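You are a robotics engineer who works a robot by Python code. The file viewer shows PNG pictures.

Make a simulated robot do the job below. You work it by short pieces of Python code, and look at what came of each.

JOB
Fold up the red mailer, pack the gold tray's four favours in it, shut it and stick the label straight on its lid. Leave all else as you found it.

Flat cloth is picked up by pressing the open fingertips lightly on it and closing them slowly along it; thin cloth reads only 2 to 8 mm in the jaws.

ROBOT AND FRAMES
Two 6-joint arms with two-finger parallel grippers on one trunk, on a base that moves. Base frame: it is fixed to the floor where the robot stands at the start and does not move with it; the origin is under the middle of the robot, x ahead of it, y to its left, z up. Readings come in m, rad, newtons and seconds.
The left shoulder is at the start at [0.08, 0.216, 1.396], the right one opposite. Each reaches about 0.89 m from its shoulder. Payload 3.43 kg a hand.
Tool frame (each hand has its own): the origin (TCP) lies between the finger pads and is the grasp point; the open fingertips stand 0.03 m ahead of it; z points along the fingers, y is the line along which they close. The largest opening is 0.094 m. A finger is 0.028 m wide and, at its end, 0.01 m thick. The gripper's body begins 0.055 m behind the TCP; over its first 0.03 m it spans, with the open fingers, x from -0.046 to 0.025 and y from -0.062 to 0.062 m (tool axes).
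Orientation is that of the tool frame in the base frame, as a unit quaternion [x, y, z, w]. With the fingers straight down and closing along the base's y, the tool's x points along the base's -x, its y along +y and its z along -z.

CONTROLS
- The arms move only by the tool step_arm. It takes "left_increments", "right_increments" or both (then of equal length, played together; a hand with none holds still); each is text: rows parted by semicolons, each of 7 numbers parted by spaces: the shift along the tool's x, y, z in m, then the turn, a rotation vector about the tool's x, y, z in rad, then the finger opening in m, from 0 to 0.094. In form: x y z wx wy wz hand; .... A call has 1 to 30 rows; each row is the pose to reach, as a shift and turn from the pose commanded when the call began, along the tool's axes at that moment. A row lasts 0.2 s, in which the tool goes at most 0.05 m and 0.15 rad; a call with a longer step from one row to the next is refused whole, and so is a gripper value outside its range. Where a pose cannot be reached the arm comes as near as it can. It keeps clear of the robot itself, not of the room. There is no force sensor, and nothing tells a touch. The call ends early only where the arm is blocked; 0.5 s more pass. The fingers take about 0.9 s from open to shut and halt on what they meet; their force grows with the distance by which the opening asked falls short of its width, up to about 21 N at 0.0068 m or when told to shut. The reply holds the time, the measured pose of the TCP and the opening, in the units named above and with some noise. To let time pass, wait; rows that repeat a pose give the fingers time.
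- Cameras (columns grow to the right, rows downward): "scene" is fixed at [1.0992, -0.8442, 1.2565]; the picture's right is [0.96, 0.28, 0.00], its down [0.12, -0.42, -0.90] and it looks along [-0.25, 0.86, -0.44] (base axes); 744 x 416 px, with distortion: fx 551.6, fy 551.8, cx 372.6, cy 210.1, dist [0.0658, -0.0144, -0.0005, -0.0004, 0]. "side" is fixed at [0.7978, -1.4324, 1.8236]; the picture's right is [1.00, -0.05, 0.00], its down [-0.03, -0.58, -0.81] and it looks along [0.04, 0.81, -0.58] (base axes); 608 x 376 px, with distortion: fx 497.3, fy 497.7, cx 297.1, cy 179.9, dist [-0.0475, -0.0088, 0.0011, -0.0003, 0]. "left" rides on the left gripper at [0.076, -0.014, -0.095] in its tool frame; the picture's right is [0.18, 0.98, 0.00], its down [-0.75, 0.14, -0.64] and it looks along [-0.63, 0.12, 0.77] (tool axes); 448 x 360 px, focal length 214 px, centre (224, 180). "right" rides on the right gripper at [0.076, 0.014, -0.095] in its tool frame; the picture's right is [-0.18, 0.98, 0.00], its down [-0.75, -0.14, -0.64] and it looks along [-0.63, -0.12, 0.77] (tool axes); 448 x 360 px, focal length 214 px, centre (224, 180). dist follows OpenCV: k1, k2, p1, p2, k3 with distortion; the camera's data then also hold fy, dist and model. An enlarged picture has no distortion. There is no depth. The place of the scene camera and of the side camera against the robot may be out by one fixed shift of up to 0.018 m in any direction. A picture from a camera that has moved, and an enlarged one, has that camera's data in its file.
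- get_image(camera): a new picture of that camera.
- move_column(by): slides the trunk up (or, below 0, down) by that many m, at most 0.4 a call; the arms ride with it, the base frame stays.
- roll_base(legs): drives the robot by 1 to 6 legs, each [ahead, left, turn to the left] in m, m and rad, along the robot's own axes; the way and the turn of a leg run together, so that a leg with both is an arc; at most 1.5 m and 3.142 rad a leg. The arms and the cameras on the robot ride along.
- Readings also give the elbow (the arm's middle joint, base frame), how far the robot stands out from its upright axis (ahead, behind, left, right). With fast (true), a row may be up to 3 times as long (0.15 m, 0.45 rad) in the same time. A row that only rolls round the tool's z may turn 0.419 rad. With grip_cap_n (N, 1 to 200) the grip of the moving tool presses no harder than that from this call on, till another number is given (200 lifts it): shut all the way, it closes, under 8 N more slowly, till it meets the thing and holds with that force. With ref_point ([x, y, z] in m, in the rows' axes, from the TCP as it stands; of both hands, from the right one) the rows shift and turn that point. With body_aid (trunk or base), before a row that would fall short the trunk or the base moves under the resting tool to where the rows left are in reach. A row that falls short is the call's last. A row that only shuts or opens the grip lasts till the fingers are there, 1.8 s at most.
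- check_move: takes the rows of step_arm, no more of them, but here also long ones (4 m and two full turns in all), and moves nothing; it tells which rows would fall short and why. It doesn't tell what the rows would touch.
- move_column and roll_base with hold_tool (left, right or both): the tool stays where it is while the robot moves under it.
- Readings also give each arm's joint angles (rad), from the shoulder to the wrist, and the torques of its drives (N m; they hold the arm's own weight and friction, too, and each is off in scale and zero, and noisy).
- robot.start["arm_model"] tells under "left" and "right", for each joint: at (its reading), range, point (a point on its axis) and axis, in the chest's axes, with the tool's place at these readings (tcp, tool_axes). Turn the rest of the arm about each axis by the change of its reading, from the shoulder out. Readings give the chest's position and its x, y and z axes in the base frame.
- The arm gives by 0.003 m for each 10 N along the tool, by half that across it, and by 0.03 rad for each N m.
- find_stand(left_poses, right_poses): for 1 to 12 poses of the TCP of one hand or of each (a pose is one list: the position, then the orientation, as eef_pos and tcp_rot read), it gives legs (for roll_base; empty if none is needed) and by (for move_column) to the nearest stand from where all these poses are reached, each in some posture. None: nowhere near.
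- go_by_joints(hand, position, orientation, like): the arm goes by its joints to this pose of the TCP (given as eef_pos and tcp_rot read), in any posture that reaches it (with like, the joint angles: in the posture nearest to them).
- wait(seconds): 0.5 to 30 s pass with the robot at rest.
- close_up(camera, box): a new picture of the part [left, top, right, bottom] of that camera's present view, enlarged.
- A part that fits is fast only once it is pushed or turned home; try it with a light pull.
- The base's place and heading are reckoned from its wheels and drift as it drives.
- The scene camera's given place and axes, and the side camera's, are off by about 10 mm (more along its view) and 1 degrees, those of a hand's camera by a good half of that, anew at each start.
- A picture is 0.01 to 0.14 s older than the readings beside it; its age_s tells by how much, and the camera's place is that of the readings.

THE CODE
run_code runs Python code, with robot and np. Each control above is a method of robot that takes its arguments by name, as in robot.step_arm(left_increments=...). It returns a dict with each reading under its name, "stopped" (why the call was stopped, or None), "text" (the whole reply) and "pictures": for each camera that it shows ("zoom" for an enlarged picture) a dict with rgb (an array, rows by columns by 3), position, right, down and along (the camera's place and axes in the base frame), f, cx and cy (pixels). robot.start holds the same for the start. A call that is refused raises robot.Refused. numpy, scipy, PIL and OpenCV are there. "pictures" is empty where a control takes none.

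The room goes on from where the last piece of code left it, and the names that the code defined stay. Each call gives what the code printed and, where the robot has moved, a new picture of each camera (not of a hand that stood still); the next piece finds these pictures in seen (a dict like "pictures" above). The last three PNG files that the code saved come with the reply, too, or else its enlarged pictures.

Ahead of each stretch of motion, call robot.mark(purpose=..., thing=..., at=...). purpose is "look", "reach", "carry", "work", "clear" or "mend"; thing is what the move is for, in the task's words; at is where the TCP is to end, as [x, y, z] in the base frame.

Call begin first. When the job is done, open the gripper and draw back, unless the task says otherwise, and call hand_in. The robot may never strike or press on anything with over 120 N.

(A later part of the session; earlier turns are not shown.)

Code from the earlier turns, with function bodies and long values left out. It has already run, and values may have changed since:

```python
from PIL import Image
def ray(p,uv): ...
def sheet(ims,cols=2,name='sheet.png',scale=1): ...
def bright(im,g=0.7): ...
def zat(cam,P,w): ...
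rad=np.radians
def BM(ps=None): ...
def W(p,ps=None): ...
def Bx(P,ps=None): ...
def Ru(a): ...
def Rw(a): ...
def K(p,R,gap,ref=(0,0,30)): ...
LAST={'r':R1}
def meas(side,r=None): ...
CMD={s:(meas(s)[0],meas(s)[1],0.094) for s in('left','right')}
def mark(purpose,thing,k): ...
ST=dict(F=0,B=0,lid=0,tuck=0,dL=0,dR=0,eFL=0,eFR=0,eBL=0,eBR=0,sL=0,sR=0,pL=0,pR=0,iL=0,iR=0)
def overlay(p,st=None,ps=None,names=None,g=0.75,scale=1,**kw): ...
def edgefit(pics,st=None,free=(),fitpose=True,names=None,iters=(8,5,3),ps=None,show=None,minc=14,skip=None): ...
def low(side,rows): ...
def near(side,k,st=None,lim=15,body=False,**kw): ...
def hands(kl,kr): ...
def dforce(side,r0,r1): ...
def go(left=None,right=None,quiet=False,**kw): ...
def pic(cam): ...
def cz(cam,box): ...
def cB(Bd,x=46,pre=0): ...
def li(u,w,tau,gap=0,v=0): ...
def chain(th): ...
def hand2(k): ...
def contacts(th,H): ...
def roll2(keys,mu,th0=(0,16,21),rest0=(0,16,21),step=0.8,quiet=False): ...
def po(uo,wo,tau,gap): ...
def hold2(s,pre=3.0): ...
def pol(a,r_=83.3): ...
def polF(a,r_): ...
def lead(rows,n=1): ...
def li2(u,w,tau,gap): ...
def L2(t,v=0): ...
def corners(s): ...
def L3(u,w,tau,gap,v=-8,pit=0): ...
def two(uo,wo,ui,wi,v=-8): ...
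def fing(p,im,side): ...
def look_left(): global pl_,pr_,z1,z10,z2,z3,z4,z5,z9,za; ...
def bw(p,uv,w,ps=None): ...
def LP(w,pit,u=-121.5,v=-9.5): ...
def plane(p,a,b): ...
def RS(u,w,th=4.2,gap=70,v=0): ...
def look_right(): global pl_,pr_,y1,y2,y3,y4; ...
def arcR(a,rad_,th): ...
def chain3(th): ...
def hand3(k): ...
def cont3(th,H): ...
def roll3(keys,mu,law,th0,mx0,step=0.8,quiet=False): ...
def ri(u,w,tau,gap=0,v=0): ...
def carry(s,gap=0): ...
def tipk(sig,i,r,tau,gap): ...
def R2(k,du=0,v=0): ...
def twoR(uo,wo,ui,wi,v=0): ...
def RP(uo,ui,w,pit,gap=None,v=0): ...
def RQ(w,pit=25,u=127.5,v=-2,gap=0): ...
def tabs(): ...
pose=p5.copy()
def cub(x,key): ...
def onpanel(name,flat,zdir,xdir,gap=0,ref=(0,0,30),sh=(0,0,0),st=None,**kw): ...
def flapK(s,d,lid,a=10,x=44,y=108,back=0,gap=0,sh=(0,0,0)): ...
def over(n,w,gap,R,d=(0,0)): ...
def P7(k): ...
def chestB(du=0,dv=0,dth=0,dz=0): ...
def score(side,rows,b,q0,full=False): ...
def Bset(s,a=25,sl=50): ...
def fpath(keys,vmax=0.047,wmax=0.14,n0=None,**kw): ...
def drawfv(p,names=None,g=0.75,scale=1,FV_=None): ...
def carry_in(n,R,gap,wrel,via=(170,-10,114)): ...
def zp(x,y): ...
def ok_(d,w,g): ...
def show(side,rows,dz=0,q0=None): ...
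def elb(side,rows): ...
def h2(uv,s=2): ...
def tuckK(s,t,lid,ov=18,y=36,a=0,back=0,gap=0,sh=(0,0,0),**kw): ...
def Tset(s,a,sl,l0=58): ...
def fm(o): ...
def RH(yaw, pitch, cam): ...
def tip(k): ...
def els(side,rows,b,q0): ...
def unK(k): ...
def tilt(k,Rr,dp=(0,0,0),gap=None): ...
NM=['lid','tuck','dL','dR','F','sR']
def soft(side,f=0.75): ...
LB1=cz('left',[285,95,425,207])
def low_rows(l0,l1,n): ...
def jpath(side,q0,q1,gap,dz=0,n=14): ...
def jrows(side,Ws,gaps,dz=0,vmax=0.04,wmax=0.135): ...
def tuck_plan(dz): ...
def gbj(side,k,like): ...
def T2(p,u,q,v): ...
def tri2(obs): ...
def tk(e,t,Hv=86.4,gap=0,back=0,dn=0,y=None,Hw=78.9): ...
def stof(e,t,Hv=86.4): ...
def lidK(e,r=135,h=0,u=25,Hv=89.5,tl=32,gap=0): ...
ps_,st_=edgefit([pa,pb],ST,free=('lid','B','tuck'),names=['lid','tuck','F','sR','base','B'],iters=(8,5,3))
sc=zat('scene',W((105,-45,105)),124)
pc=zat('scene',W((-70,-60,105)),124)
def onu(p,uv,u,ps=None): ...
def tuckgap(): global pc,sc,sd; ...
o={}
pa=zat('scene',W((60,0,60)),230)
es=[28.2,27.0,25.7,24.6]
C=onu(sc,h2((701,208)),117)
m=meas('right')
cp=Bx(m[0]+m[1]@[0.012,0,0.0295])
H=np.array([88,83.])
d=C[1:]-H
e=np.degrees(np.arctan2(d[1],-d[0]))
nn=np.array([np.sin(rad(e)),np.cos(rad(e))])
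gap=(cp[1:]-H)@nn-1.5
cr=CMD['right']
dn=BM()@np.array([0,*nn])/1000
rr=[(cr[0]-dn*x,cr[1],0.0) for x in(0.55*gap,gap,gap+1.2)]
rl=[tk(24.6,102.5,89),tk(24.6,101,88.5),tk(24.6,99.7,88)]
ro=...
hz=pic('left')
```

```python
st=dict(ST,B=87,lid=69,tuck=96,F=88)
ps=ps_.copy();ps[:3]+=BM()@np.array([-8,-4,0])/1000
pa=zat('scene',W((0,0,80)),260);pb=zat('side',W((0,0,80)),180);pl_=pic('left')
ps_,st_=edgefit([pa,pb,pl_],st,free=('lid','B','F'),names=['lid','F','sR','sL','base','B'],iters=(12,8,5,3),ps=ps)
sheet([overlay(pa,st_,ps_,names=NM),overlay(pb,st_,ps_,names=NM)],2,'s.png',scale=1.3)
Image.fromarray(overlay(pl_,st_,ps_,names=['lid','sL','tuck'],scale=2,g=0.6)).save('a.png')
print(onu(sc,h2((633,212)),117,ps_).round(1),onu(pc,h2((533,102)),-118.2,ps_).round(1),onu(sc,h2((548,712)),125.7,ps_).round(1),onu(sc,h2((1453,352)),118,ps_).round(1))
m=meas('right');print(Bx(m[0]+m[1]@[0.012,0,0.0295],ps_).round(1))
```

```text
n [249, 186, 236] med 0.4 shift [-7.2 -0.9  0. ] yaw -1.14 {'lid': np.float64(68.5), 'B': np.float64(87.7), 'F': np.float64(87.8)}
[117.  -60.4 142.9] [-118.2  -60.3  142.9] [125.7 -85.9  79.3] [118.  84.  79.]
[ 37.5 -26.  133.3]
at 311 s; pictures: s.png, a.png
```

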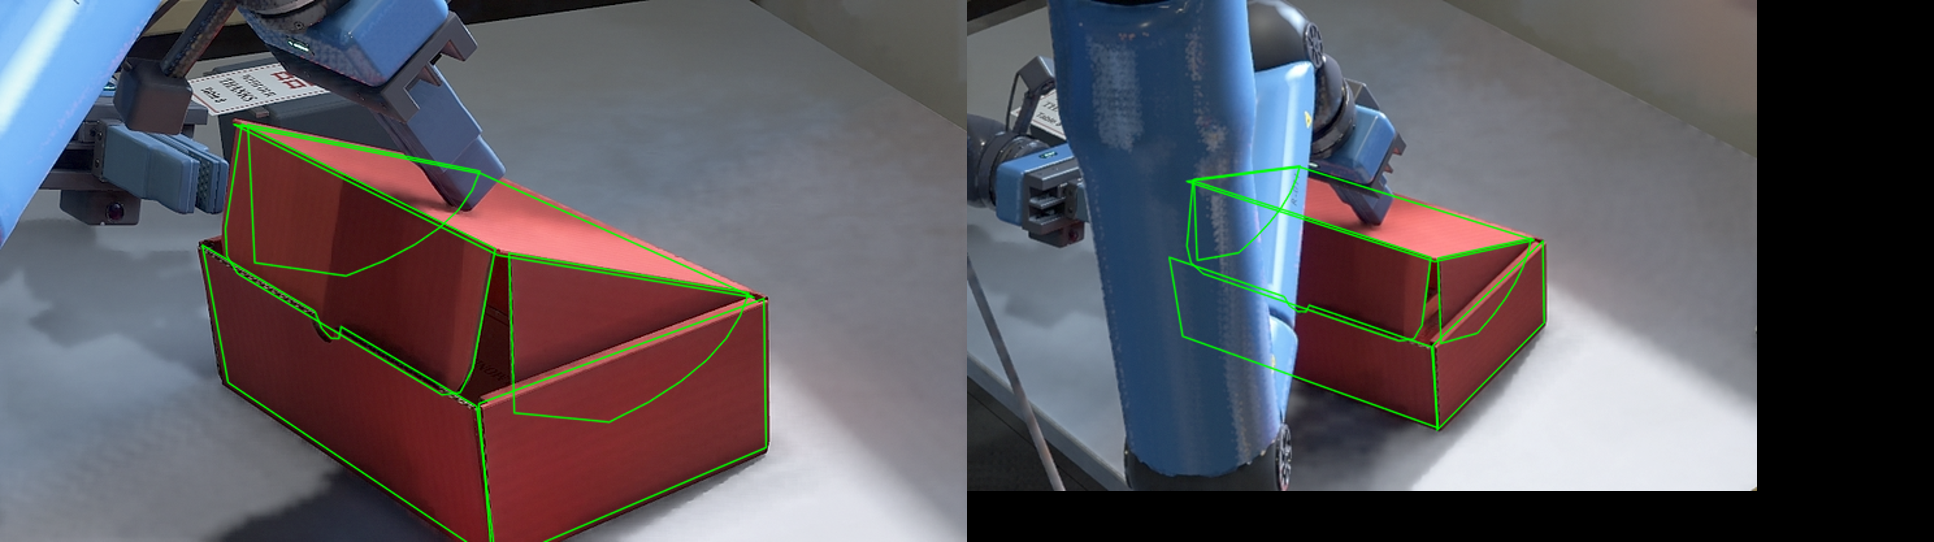

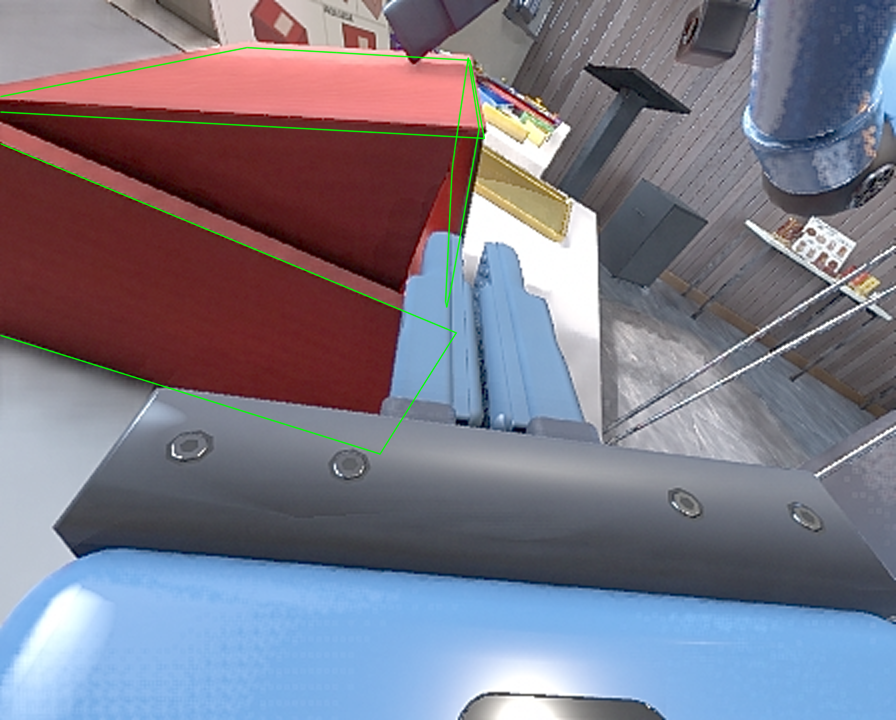

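```python
pose[:]=ps_;ST.update(st_)
cr=CMD['right'];m=meas('right');cp=Bx(m[0]+m[1]@[0.012,0,0.0295]);H=np.array([85.3,79.])
def arc(de):
    a=rad(de);d=cp[1:]-H;q=np.array([d[0]*np.cos(a)-d[1]*np.sin(a),d[0]*np.sin(a)+d[1]*np.cos(a)])-d
    return (cr[0]+BM()@np.array([0,q[0],q[1]])/1000,cr[1],0.0)
rr=[arc(x) for x in(1.5,4,7.5,11,14.5,17.5,20,22,23.2)]
print([tip(k) for k in rr],elb('right',rr)[0])
r0=LAST['r']
mark('work','lid of the mailer',rr[-1])
r=go(right=rr)
print(dforce('right',r0,r))
pa=zat('scene',W((0,0,60)),230);Image.fromarray(bright(pa['rgb'],0.6)).resize((1488,834),Image.BICUBIC).save('a.png')
pl_=pic('left');Image.fromarray(bright(pl_['rgb'],0.6)).resize((1344,1080),Image.BICUBIC).save('b.png')
```

```text
[array([ 38., -19., 137.]), array([ 38., -22., 132.]), array([ 38., -24., 125.]), array([ 38., -26., 118.]), array([ 38., -28., 111.]), array([ 38., -29., 104.]), array([ 38., -30.,  99.]), array([ 38., -30.,  95.]), array([ 38., -30.,  92.])] [231, 231, 232, 232, 233, 234, 234, 235, 235]
left tip [-133.4  -73.9  105.4] meas-cmd [-0.4 -3.2 -3.3] rot [ 0.3 -0.   0.1] gap 6.1 tq [-1.43, 9.15, 0.01, 4.27, 1.11, 0.48, -0.26]
right tip [ 36.5 -27.7  90.7] meas-cmd [-0.9  2.7 -1.3] rot [0.1 0.  0.5] gap 0.0 tq [-0.37, 6.68, 0.99, 5.3, -0.05, 0.41, 0.19]
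t 313.3 chest [0.3926, -0.348, 1.3467] stopped None {}
[-0.3 -1.  -1.3]
at 313 s; pictures: scene, right, side, a.png, b.png
```

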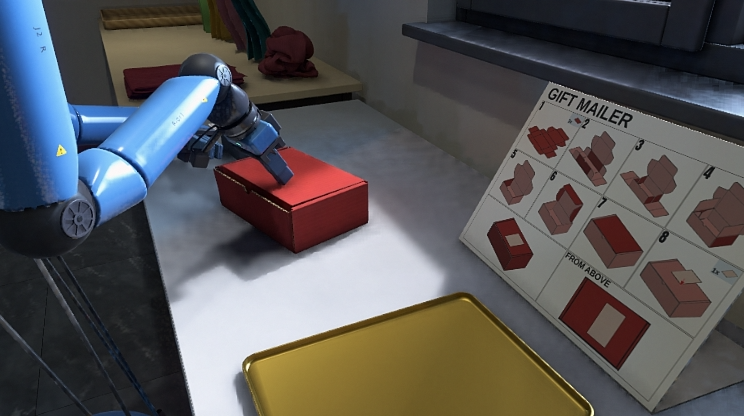

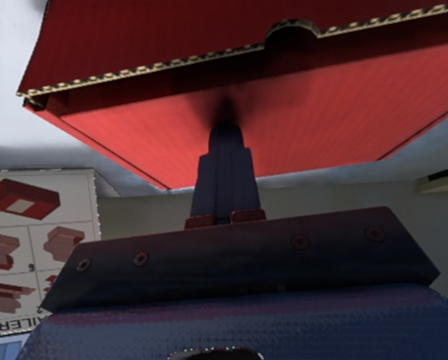

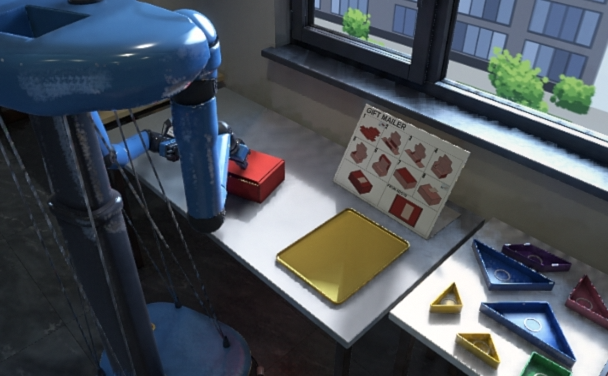

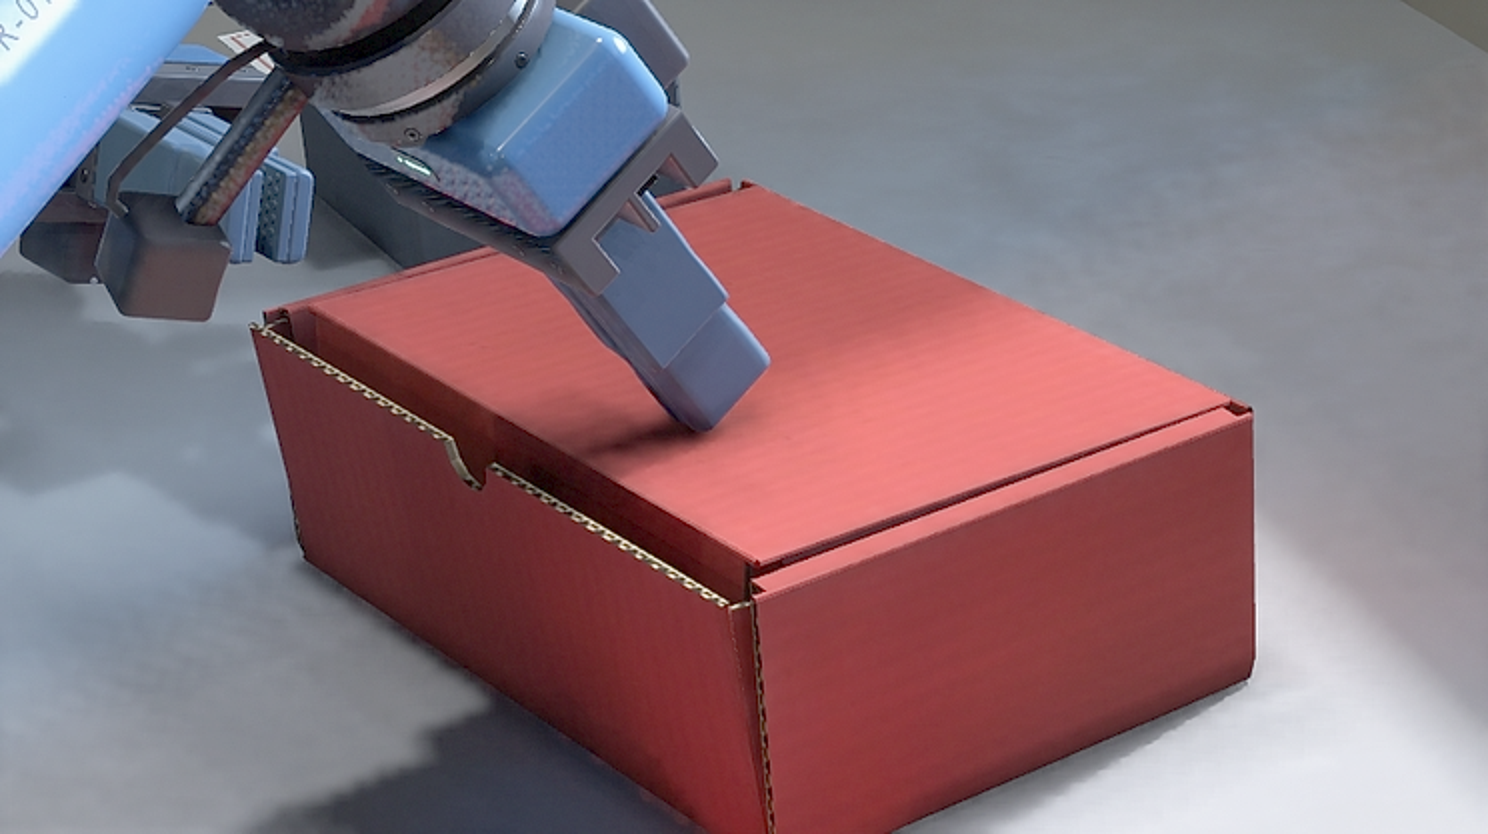

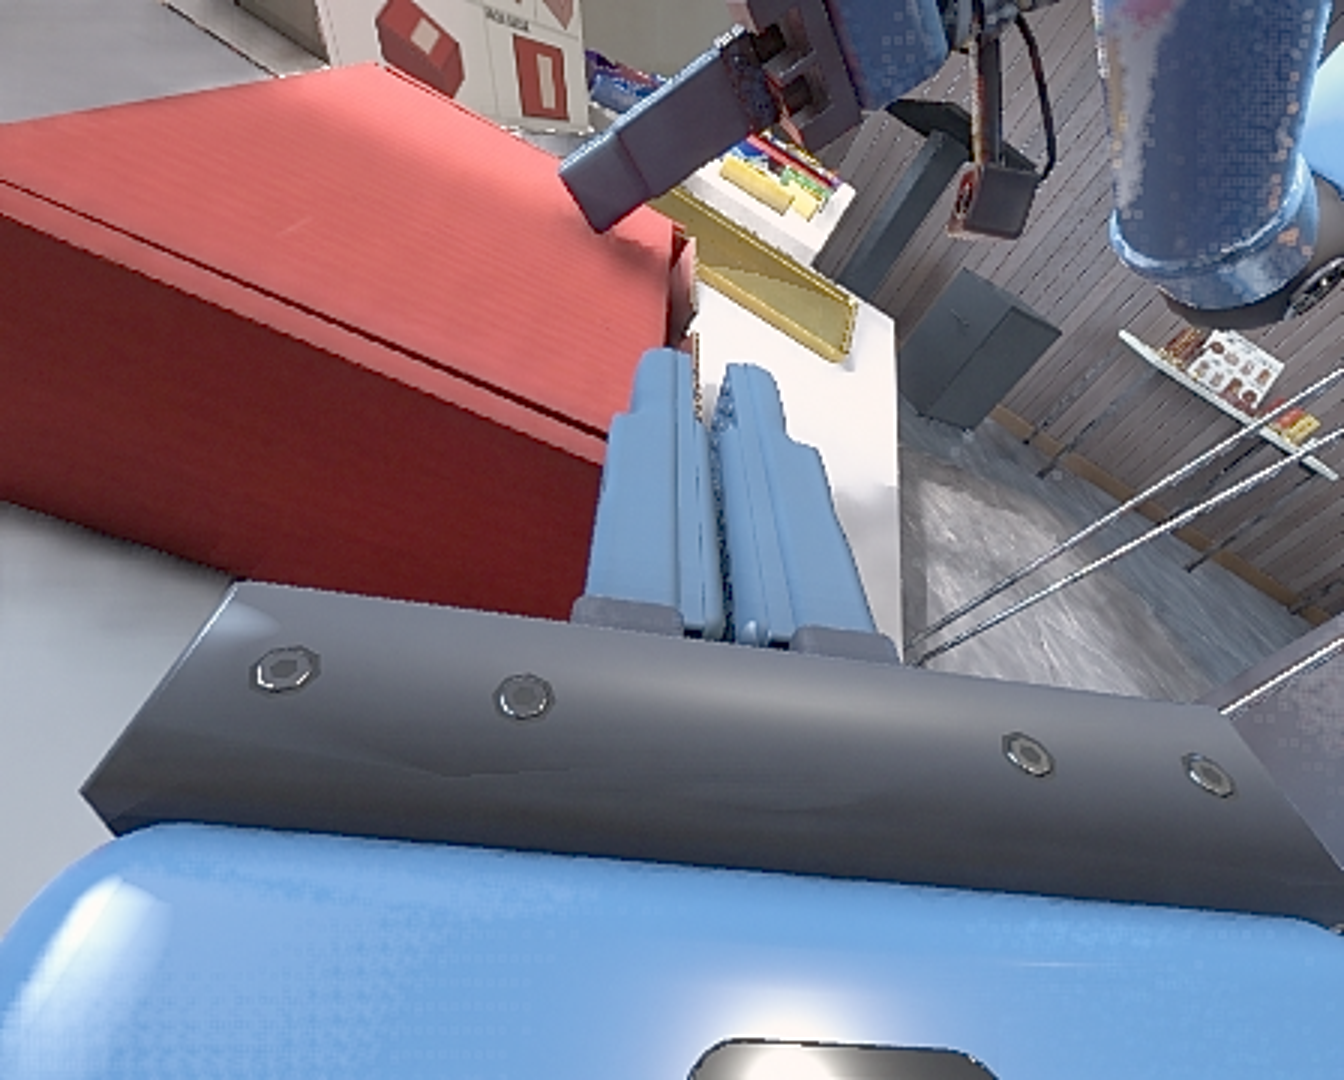

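```python
r1=LAST['r']
r=go(right=[arc(24.4),arc(25.5),arc(26.2)])
print(dforce('right',r0,r),dforce('right',r1,r))
pa=zat('scene',W((0,0,60)),230);Image.fromarray(bright(pa['rgb'],0.6)).resize((1488,834),Image.BICUBIC).save('a.png')
sc=zat('scene',W((105,-45,75)),124);Image.fromarray(bright(sc['rgb'],0.55)).resize((1488,834),Image.BICUBIC).save('b.png')
```

```text
left tip [-133.3  -73.9  105.5] meas-cmd [-0.3 -3.1 -3.2] rot [ 0.3 -0.   0.1] gap 6.1 tq [-1.15, 9.06, 0.34, 4.03, 1.07, 0.49, -0.28]
right tip [ 34.9 -28.   84.8] meas-cmd [-2.6  2.5 -0.7] rot [0.2 0.1 0.1] gap 0.0 tq [-0.34, 3.81, 0.92, 4.46, 0.05, 0.29, 0.18]
t 314.0 chest [0.3926, -0.348, 1.3467] stopped None {}
[ 0.1 -1.8 -3.4] [ 0.3 -0.7 -2.1]
at 314 s; pictures: scene, right, side, a.png, b.png
```

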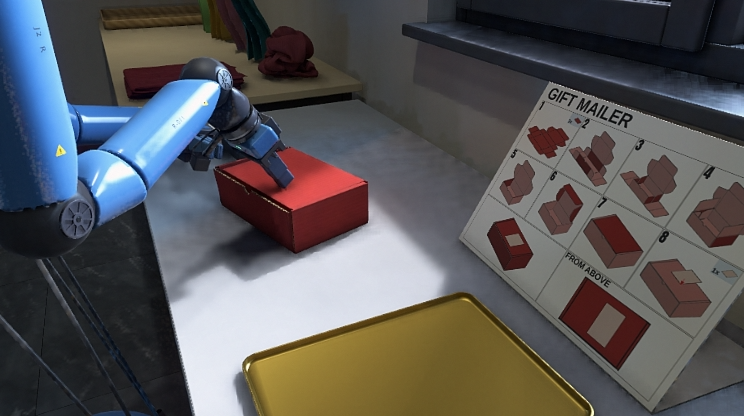

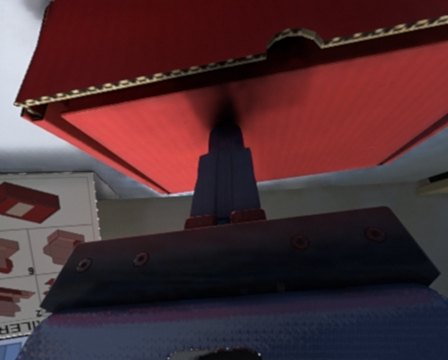

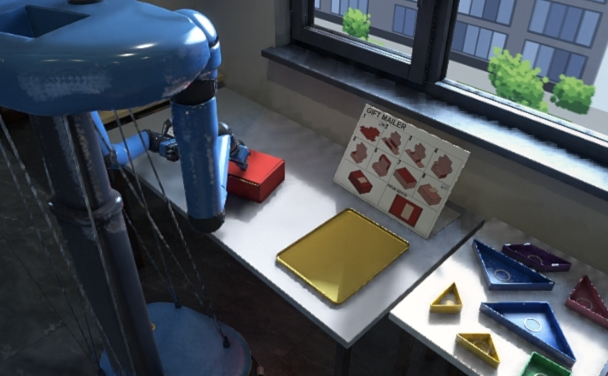

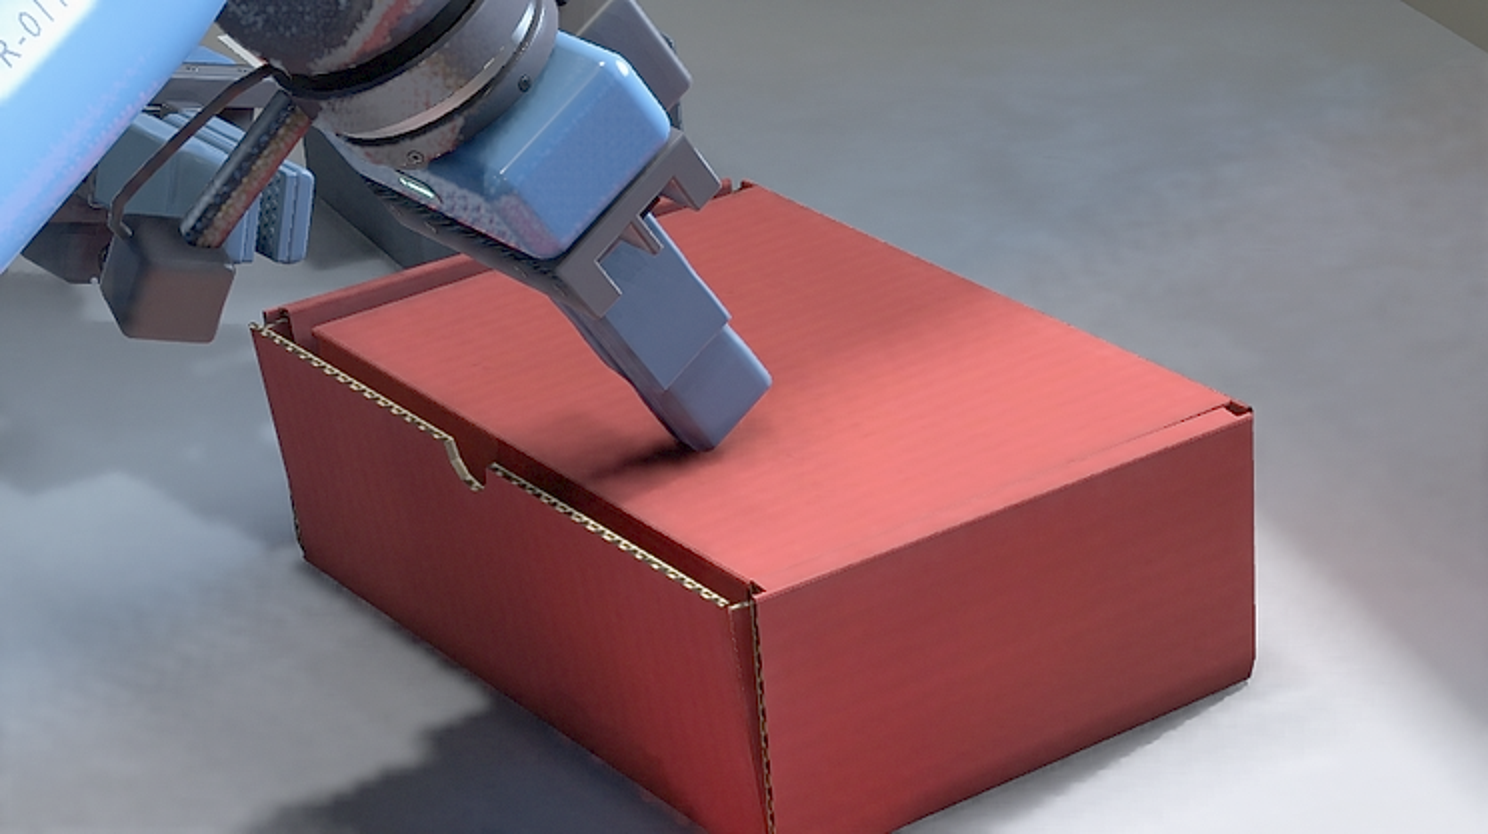

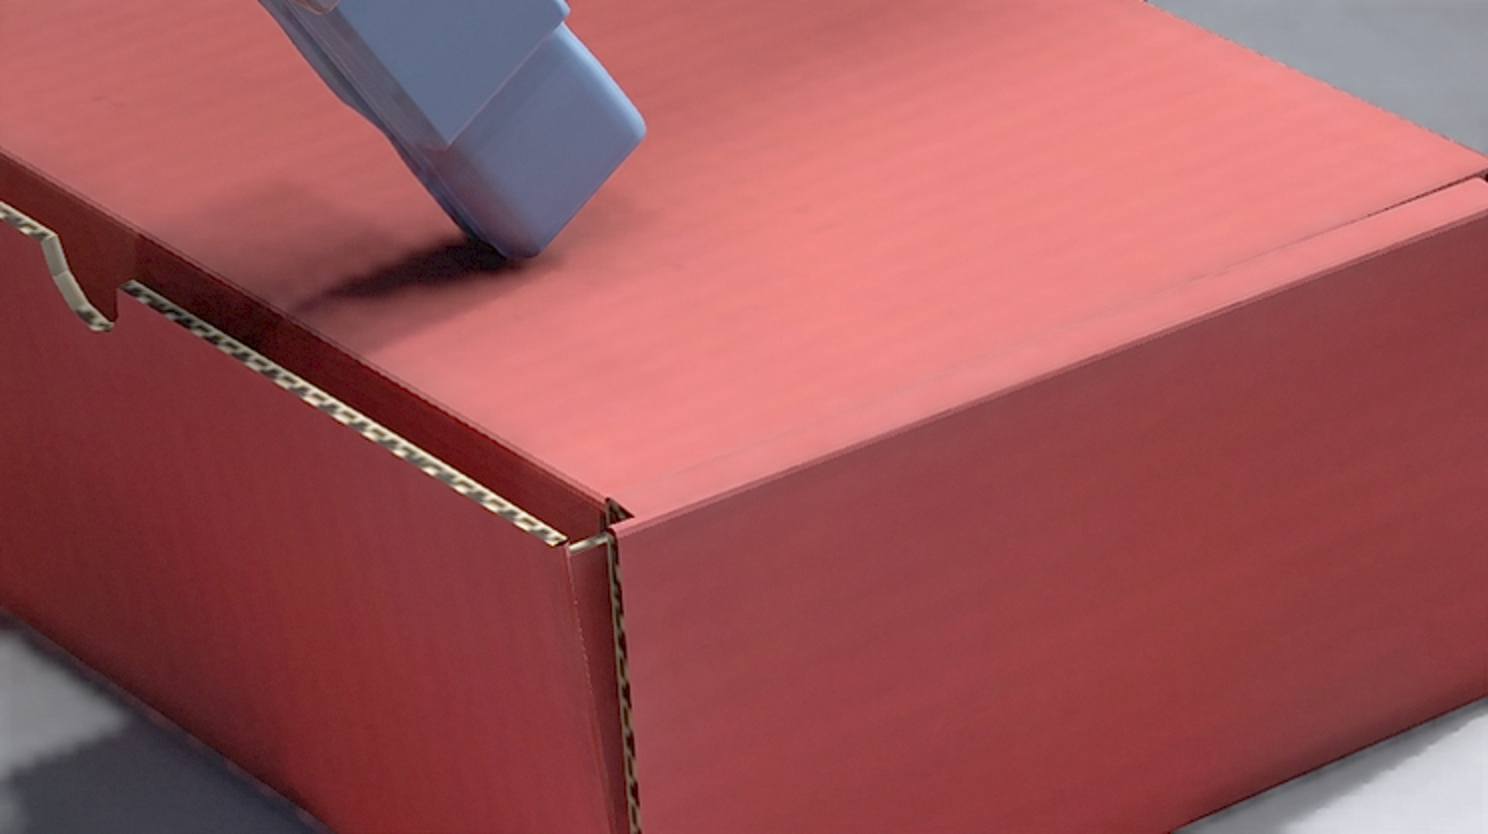

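```python
print('F top',onu(sc,h2((565,543)),125.7).round(1),onu(pa,h2((254,326)),-125.7).round(1),'crease L',onu(pa,h2((316,330)),-118.2).round(1),'hinge',onu(pa,h2((1250,408)),125.7).round(1),'F bottom L',onu(pa,h2((303,556)),-125.7).round(1),'spine',onu(sc,h2((615,532)),129).round(1))
ST.update(F=84.5,B=88,lid=93.5,tuck=84)
soft('left',0.8)
def RT(yaw,roll=0):
    z=np.array([1.,0,0]);x=np.array([0,0,1.]);return Rw(yaw)@Ru(roll)@np.stack([x,np.cross(z,x),z],1)
YW=38
def pushK(v,u=5,w=62): return K((u,v,w),RT(YW),0,ref=(0,-9,28.5)) if (RT(YW)@[0,-1,0])[1]>0 else K((u,v,w),RT(YW),0,ref=(0,9,28.5))
cl=CMD['left']
kl=[cl,K((-138,-105,98),RT(10,-8),3),K((-85,-122,75),RT(26,-2),0),pushK(-103)]
rl=fpath(kl,vmax=0.035)+[pushK(-94),pushK(-89),pushK(-85),pushK(-82.5)]
_=show('left',rl)
print([(near('left',k,lim=15),hands(k,CMD['right']),low('left',[k])) for k in rl])
```

```text
F top [125.7 -89.   78.7] [-125.7  -88.8   77.6] crease L [-118.2  -72.9   74.1] hinge [125.7  85.5  79.9] F bottom L [-125.7  -84.1   -0.4] spine [129.  -83.1  79.5]
left 12 rows maxerr 0.0000 minmargin 0.17 maxdq 0.24 lowest elbow [-260. -413.  220.] q end [-0.45 -0.28  0.    1.43 -0.95  0.65 -2.31]
[-139.  -87.  104.] [ 0.3   0.03  0.    1.28 -1.65  1.84 -1.62] el 261 wr 516 e 0.0
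[-139. -102.   99.] [ 0.33 -0.06  0.    1.36 -1.63  1.79 -1.7 ] el 240 wr 490 e 0.0
[-126. -113.   91.] [ 0.31 -0.16  0.    1.43 -1.61  1.68 -1.76] el 218 wr 452 e 0.0
[-101. -120.   80.] [ 0.23 -0.26  0.    1.48 -1.54  1.48 -1.86] el 205 wr 405 e 0.0
[ -74. -123.   73.] [ 0.09 -0.33  0.    1.5  -1.44  1.26 -1.96] el 209 wr 362 e 0.0
[ -44. -121.   67.] [-0.11 -0.35  0.    1.5  -1.29  1.02 -2.05] el 226 wr 326 e 0.0
[ -14. -116.   64.] [-0.33 -0.35  0.    1.49 -1.1   0.79 -2.19] el 245 wr 298 e 0.0
[  12. -109.   62.] [-0.49 -0.33  0.    1.46 -0.89  0.63 -2.36] el 254 wr 278 e 0.0
[  12. -100.   62.] [-0.47 -0.31  0.    1.45 -0.91  0.64 -2.34] el 250 wr 286 e 0.0
[ 12. -95.  62.] [-0.46 -0.29  0.    1.44 -0.93  0.65 -2.32] el 248 wr 290 e 0.0
[ 12. -91.  62.] [-0.46 -0.29  0.    1.43 -0.94  0.65 -2.31] el 246 wr 294 e 0.0
[ 12. -89.  62.] [-0.45 -0.28  0.    1.43 -0.95  0.65 -2.31] el 245 wr 296 e 0.0
[({'sL': 13, 'pL': 13}, 128, np.float64(54.1)), ({}, 130, np.float64(50.4)), ({'F': 13, 'eFL': 15}, 121, np.float64(43.4)), ({}, 105, np.float64(33.2)), ({}, 90, np.float64(26.0)), ({}, 77, np.float64(20.9)), ({}, 70, np.float64(17.6)), ({'F': 11}, 54, np.float64(16.0)), ({'F': 2, 'tuck': 14}, 47, np.float64(16.0)), ({'F': 0, 'lid': 13, 'tuck': 9}, 44, np.float64(16.0)), ({'F': 0, 'lid': 9, 'tuck': 5}, 41, np.float64(16.0)), ({'F': 0, 'lid': 6, 'tuck': 3}, 39, np.float64(16.0))]
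at 314 s; pictures: none, as the robot has not moved
```

```python
kl=[cl,K((-140,-106,98),RT(10,-8),3),K((-95,-125,76),RT(26,-2),0),pushK(-102,-24)]
rl=fpath(kl,vmax=0.035)
print([(near('left',k,lim=15),hands(k,CMD['right'])) for k in rl],min(elb('left',rl)[0]))
pu=[pushK(v,-24) for v in(-94,-90,-86.5,-83.5,-82)]
mark('work','front wall of the mailer',pu[-1])
r=go(left=rl+pu)
pa=zat('scene',W((0,0,60)),230);Image.fromarray(bright(pa['rgb'],0.6)).resize((1488,834),Image.BICUBIC).save('a.png')
sc=zat('scene',W((105,-45,75)),124);Image.fromarray(bright(sc['rgb'],0.55)).resize((1488,834),Image.BICUBIC).save('b.png')
```

```text
[({'sL': 13, 'pL': 14}, 130), ({}, 131), ({}, 121), ({}, 107), ({}, 93), ({}, 78), ({'F': 9}, 69)] 201
left tip [-18.7 -89.9  63.8] meas-cmd [-1.4 -1.7  1.9] rot [-0.1  0.1 -0. ] gap 0.0 tq [-0.32, 4.71, 0.2, 5.21, 0.78, 0.13, -0.22]
right tip [ 35.1 -28.   84.9] meas-cmd [-2.4  2.4 -0.7] rot [ 0.3 -0.   0.2] gap 0.0 tq [-0.46, 2.54, 0.9, 4.46, 0.15, -0.14, 0.15]
t 316.6 chest [0.3923, -0.3484, 1.3463] stopped None {}
at 317 s; pictures: scene, left, side, a.png, b.png
```

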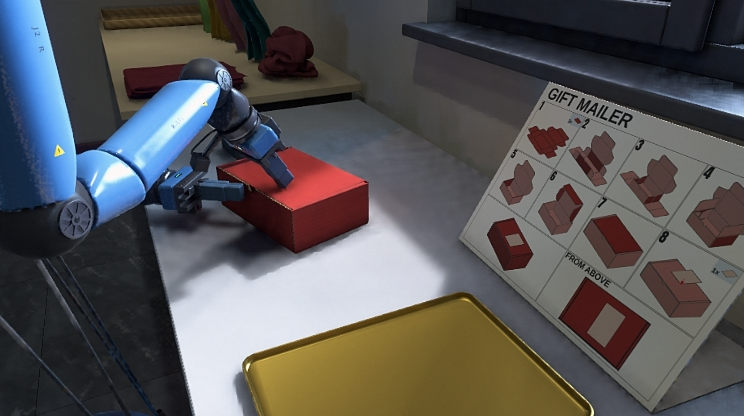

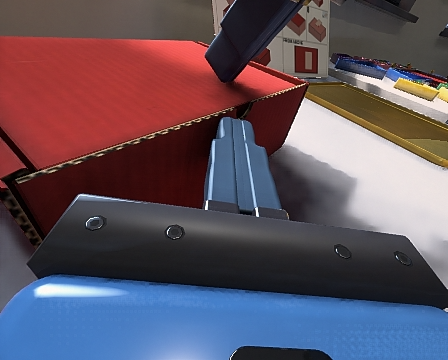

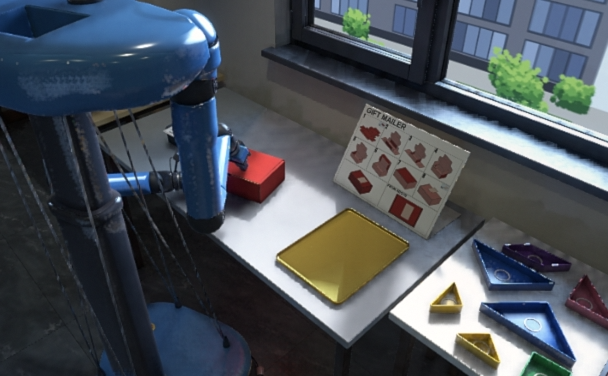

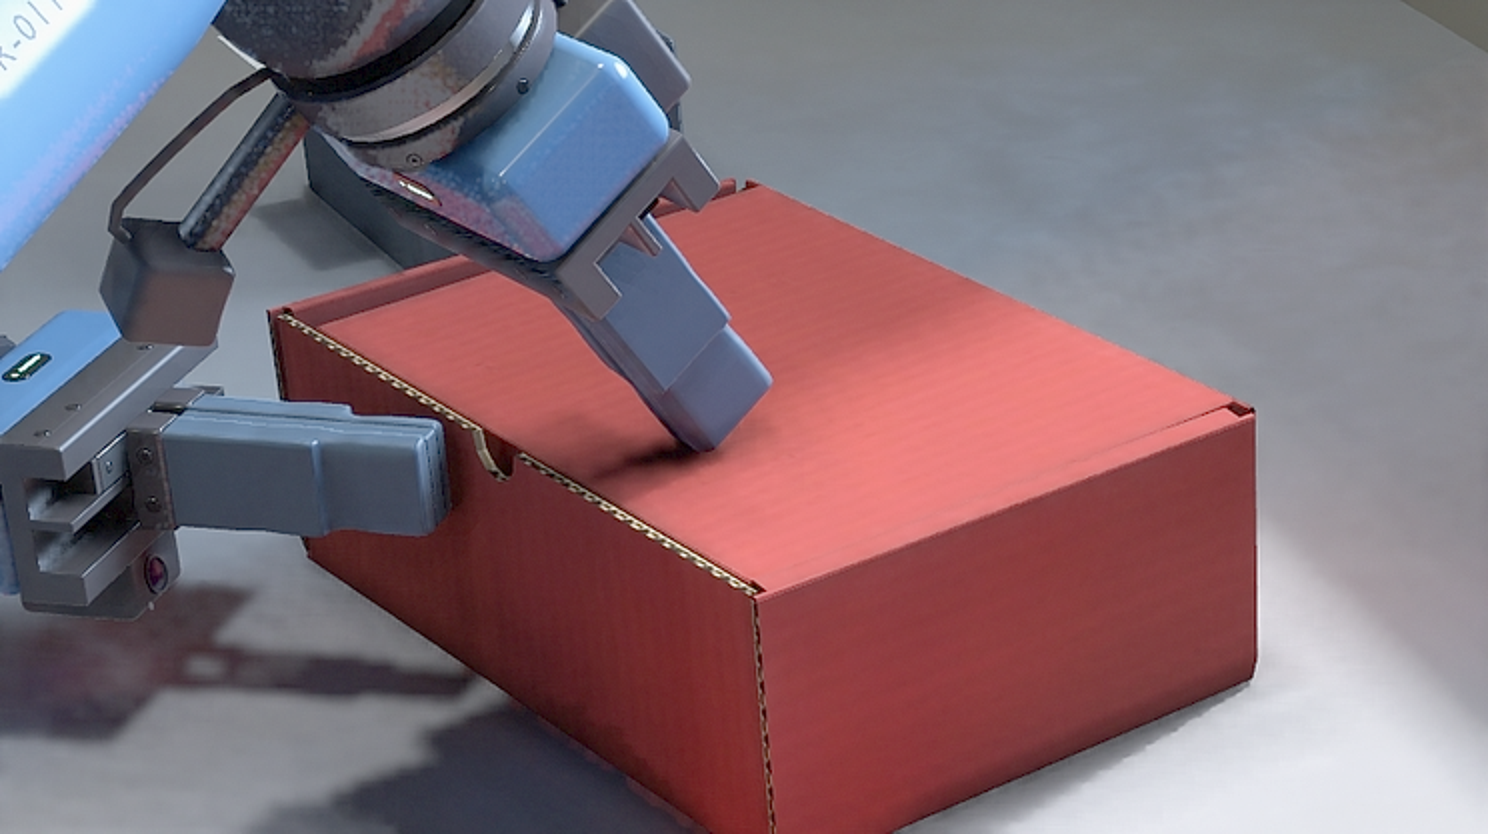

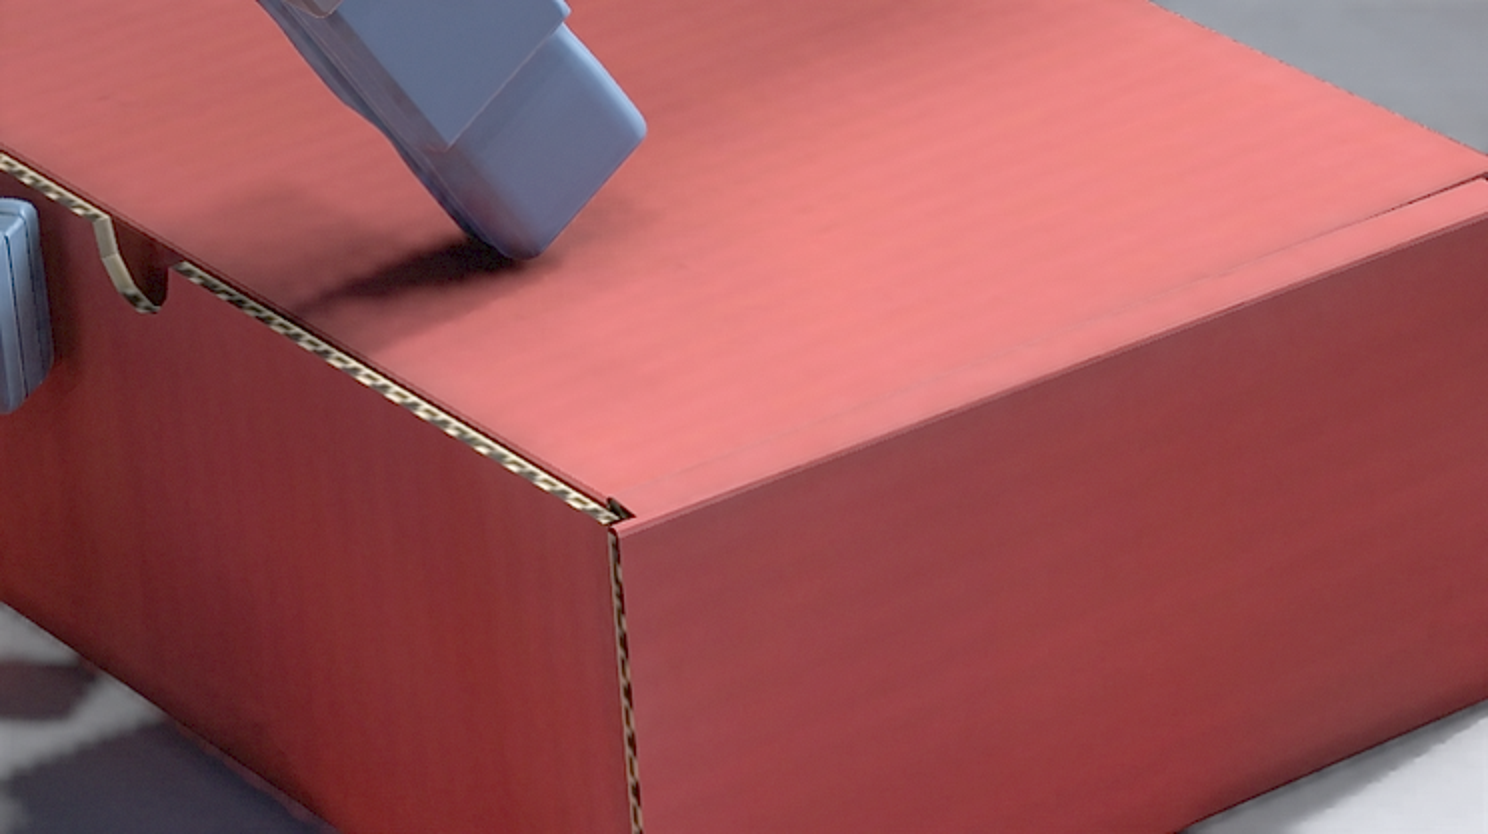

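```python
ST.update(F=90.5,B=88,lid=93.5,tuck=87)
Lc=np.array([0.425,0.317,0.835])
la=zat('scene',Lc,124);lb=zat('side',Lc,100)
sheet([bright(la['rgb'],.7),bright(lb['rgb'],.7)],2,'a.png',scale=1.3)
bd=cz('scene',[520,262,690,382]);Image.fromarray(bright(bd['rgb'],.7)).resize((1488,834),Image.BICUBIC).save('b.png')
bd2=cz('scene',[610,230,744,345]);Image.fromarray(bright(bd2['rgb'],.7)).resize((1488,834),Image.BICUBIC).save('c.png')
for uv in((977,380),(1274,563),(605,891),(322,776)): print([bw(LB1,h2(uv,3),w)[0] for w in(68,72,76)])
```

```text
[array([-333.5,   31.3,   68. ]), array([-328.6,   28.9,   72. ]), array([-323.7,   26.5,   76. ])]
[array([-409.5,   43.2,   68. ]), array([-403.2,   40.6,   72. ]), array([-396.9,   38. ,   76. ])]
[array([-394.4,  158.6,   68. ]), array([-388.4,  153.9,   72. ]), array([-382.3,  149.1,   76. ])]
[array([-317.5,  147. ,   68. ]), array([-312.9,  142.5,   72. ]), array([-308.3,  138. ,   76. ])]
at 317 s; pictures: a.png, b.png, c.png
```

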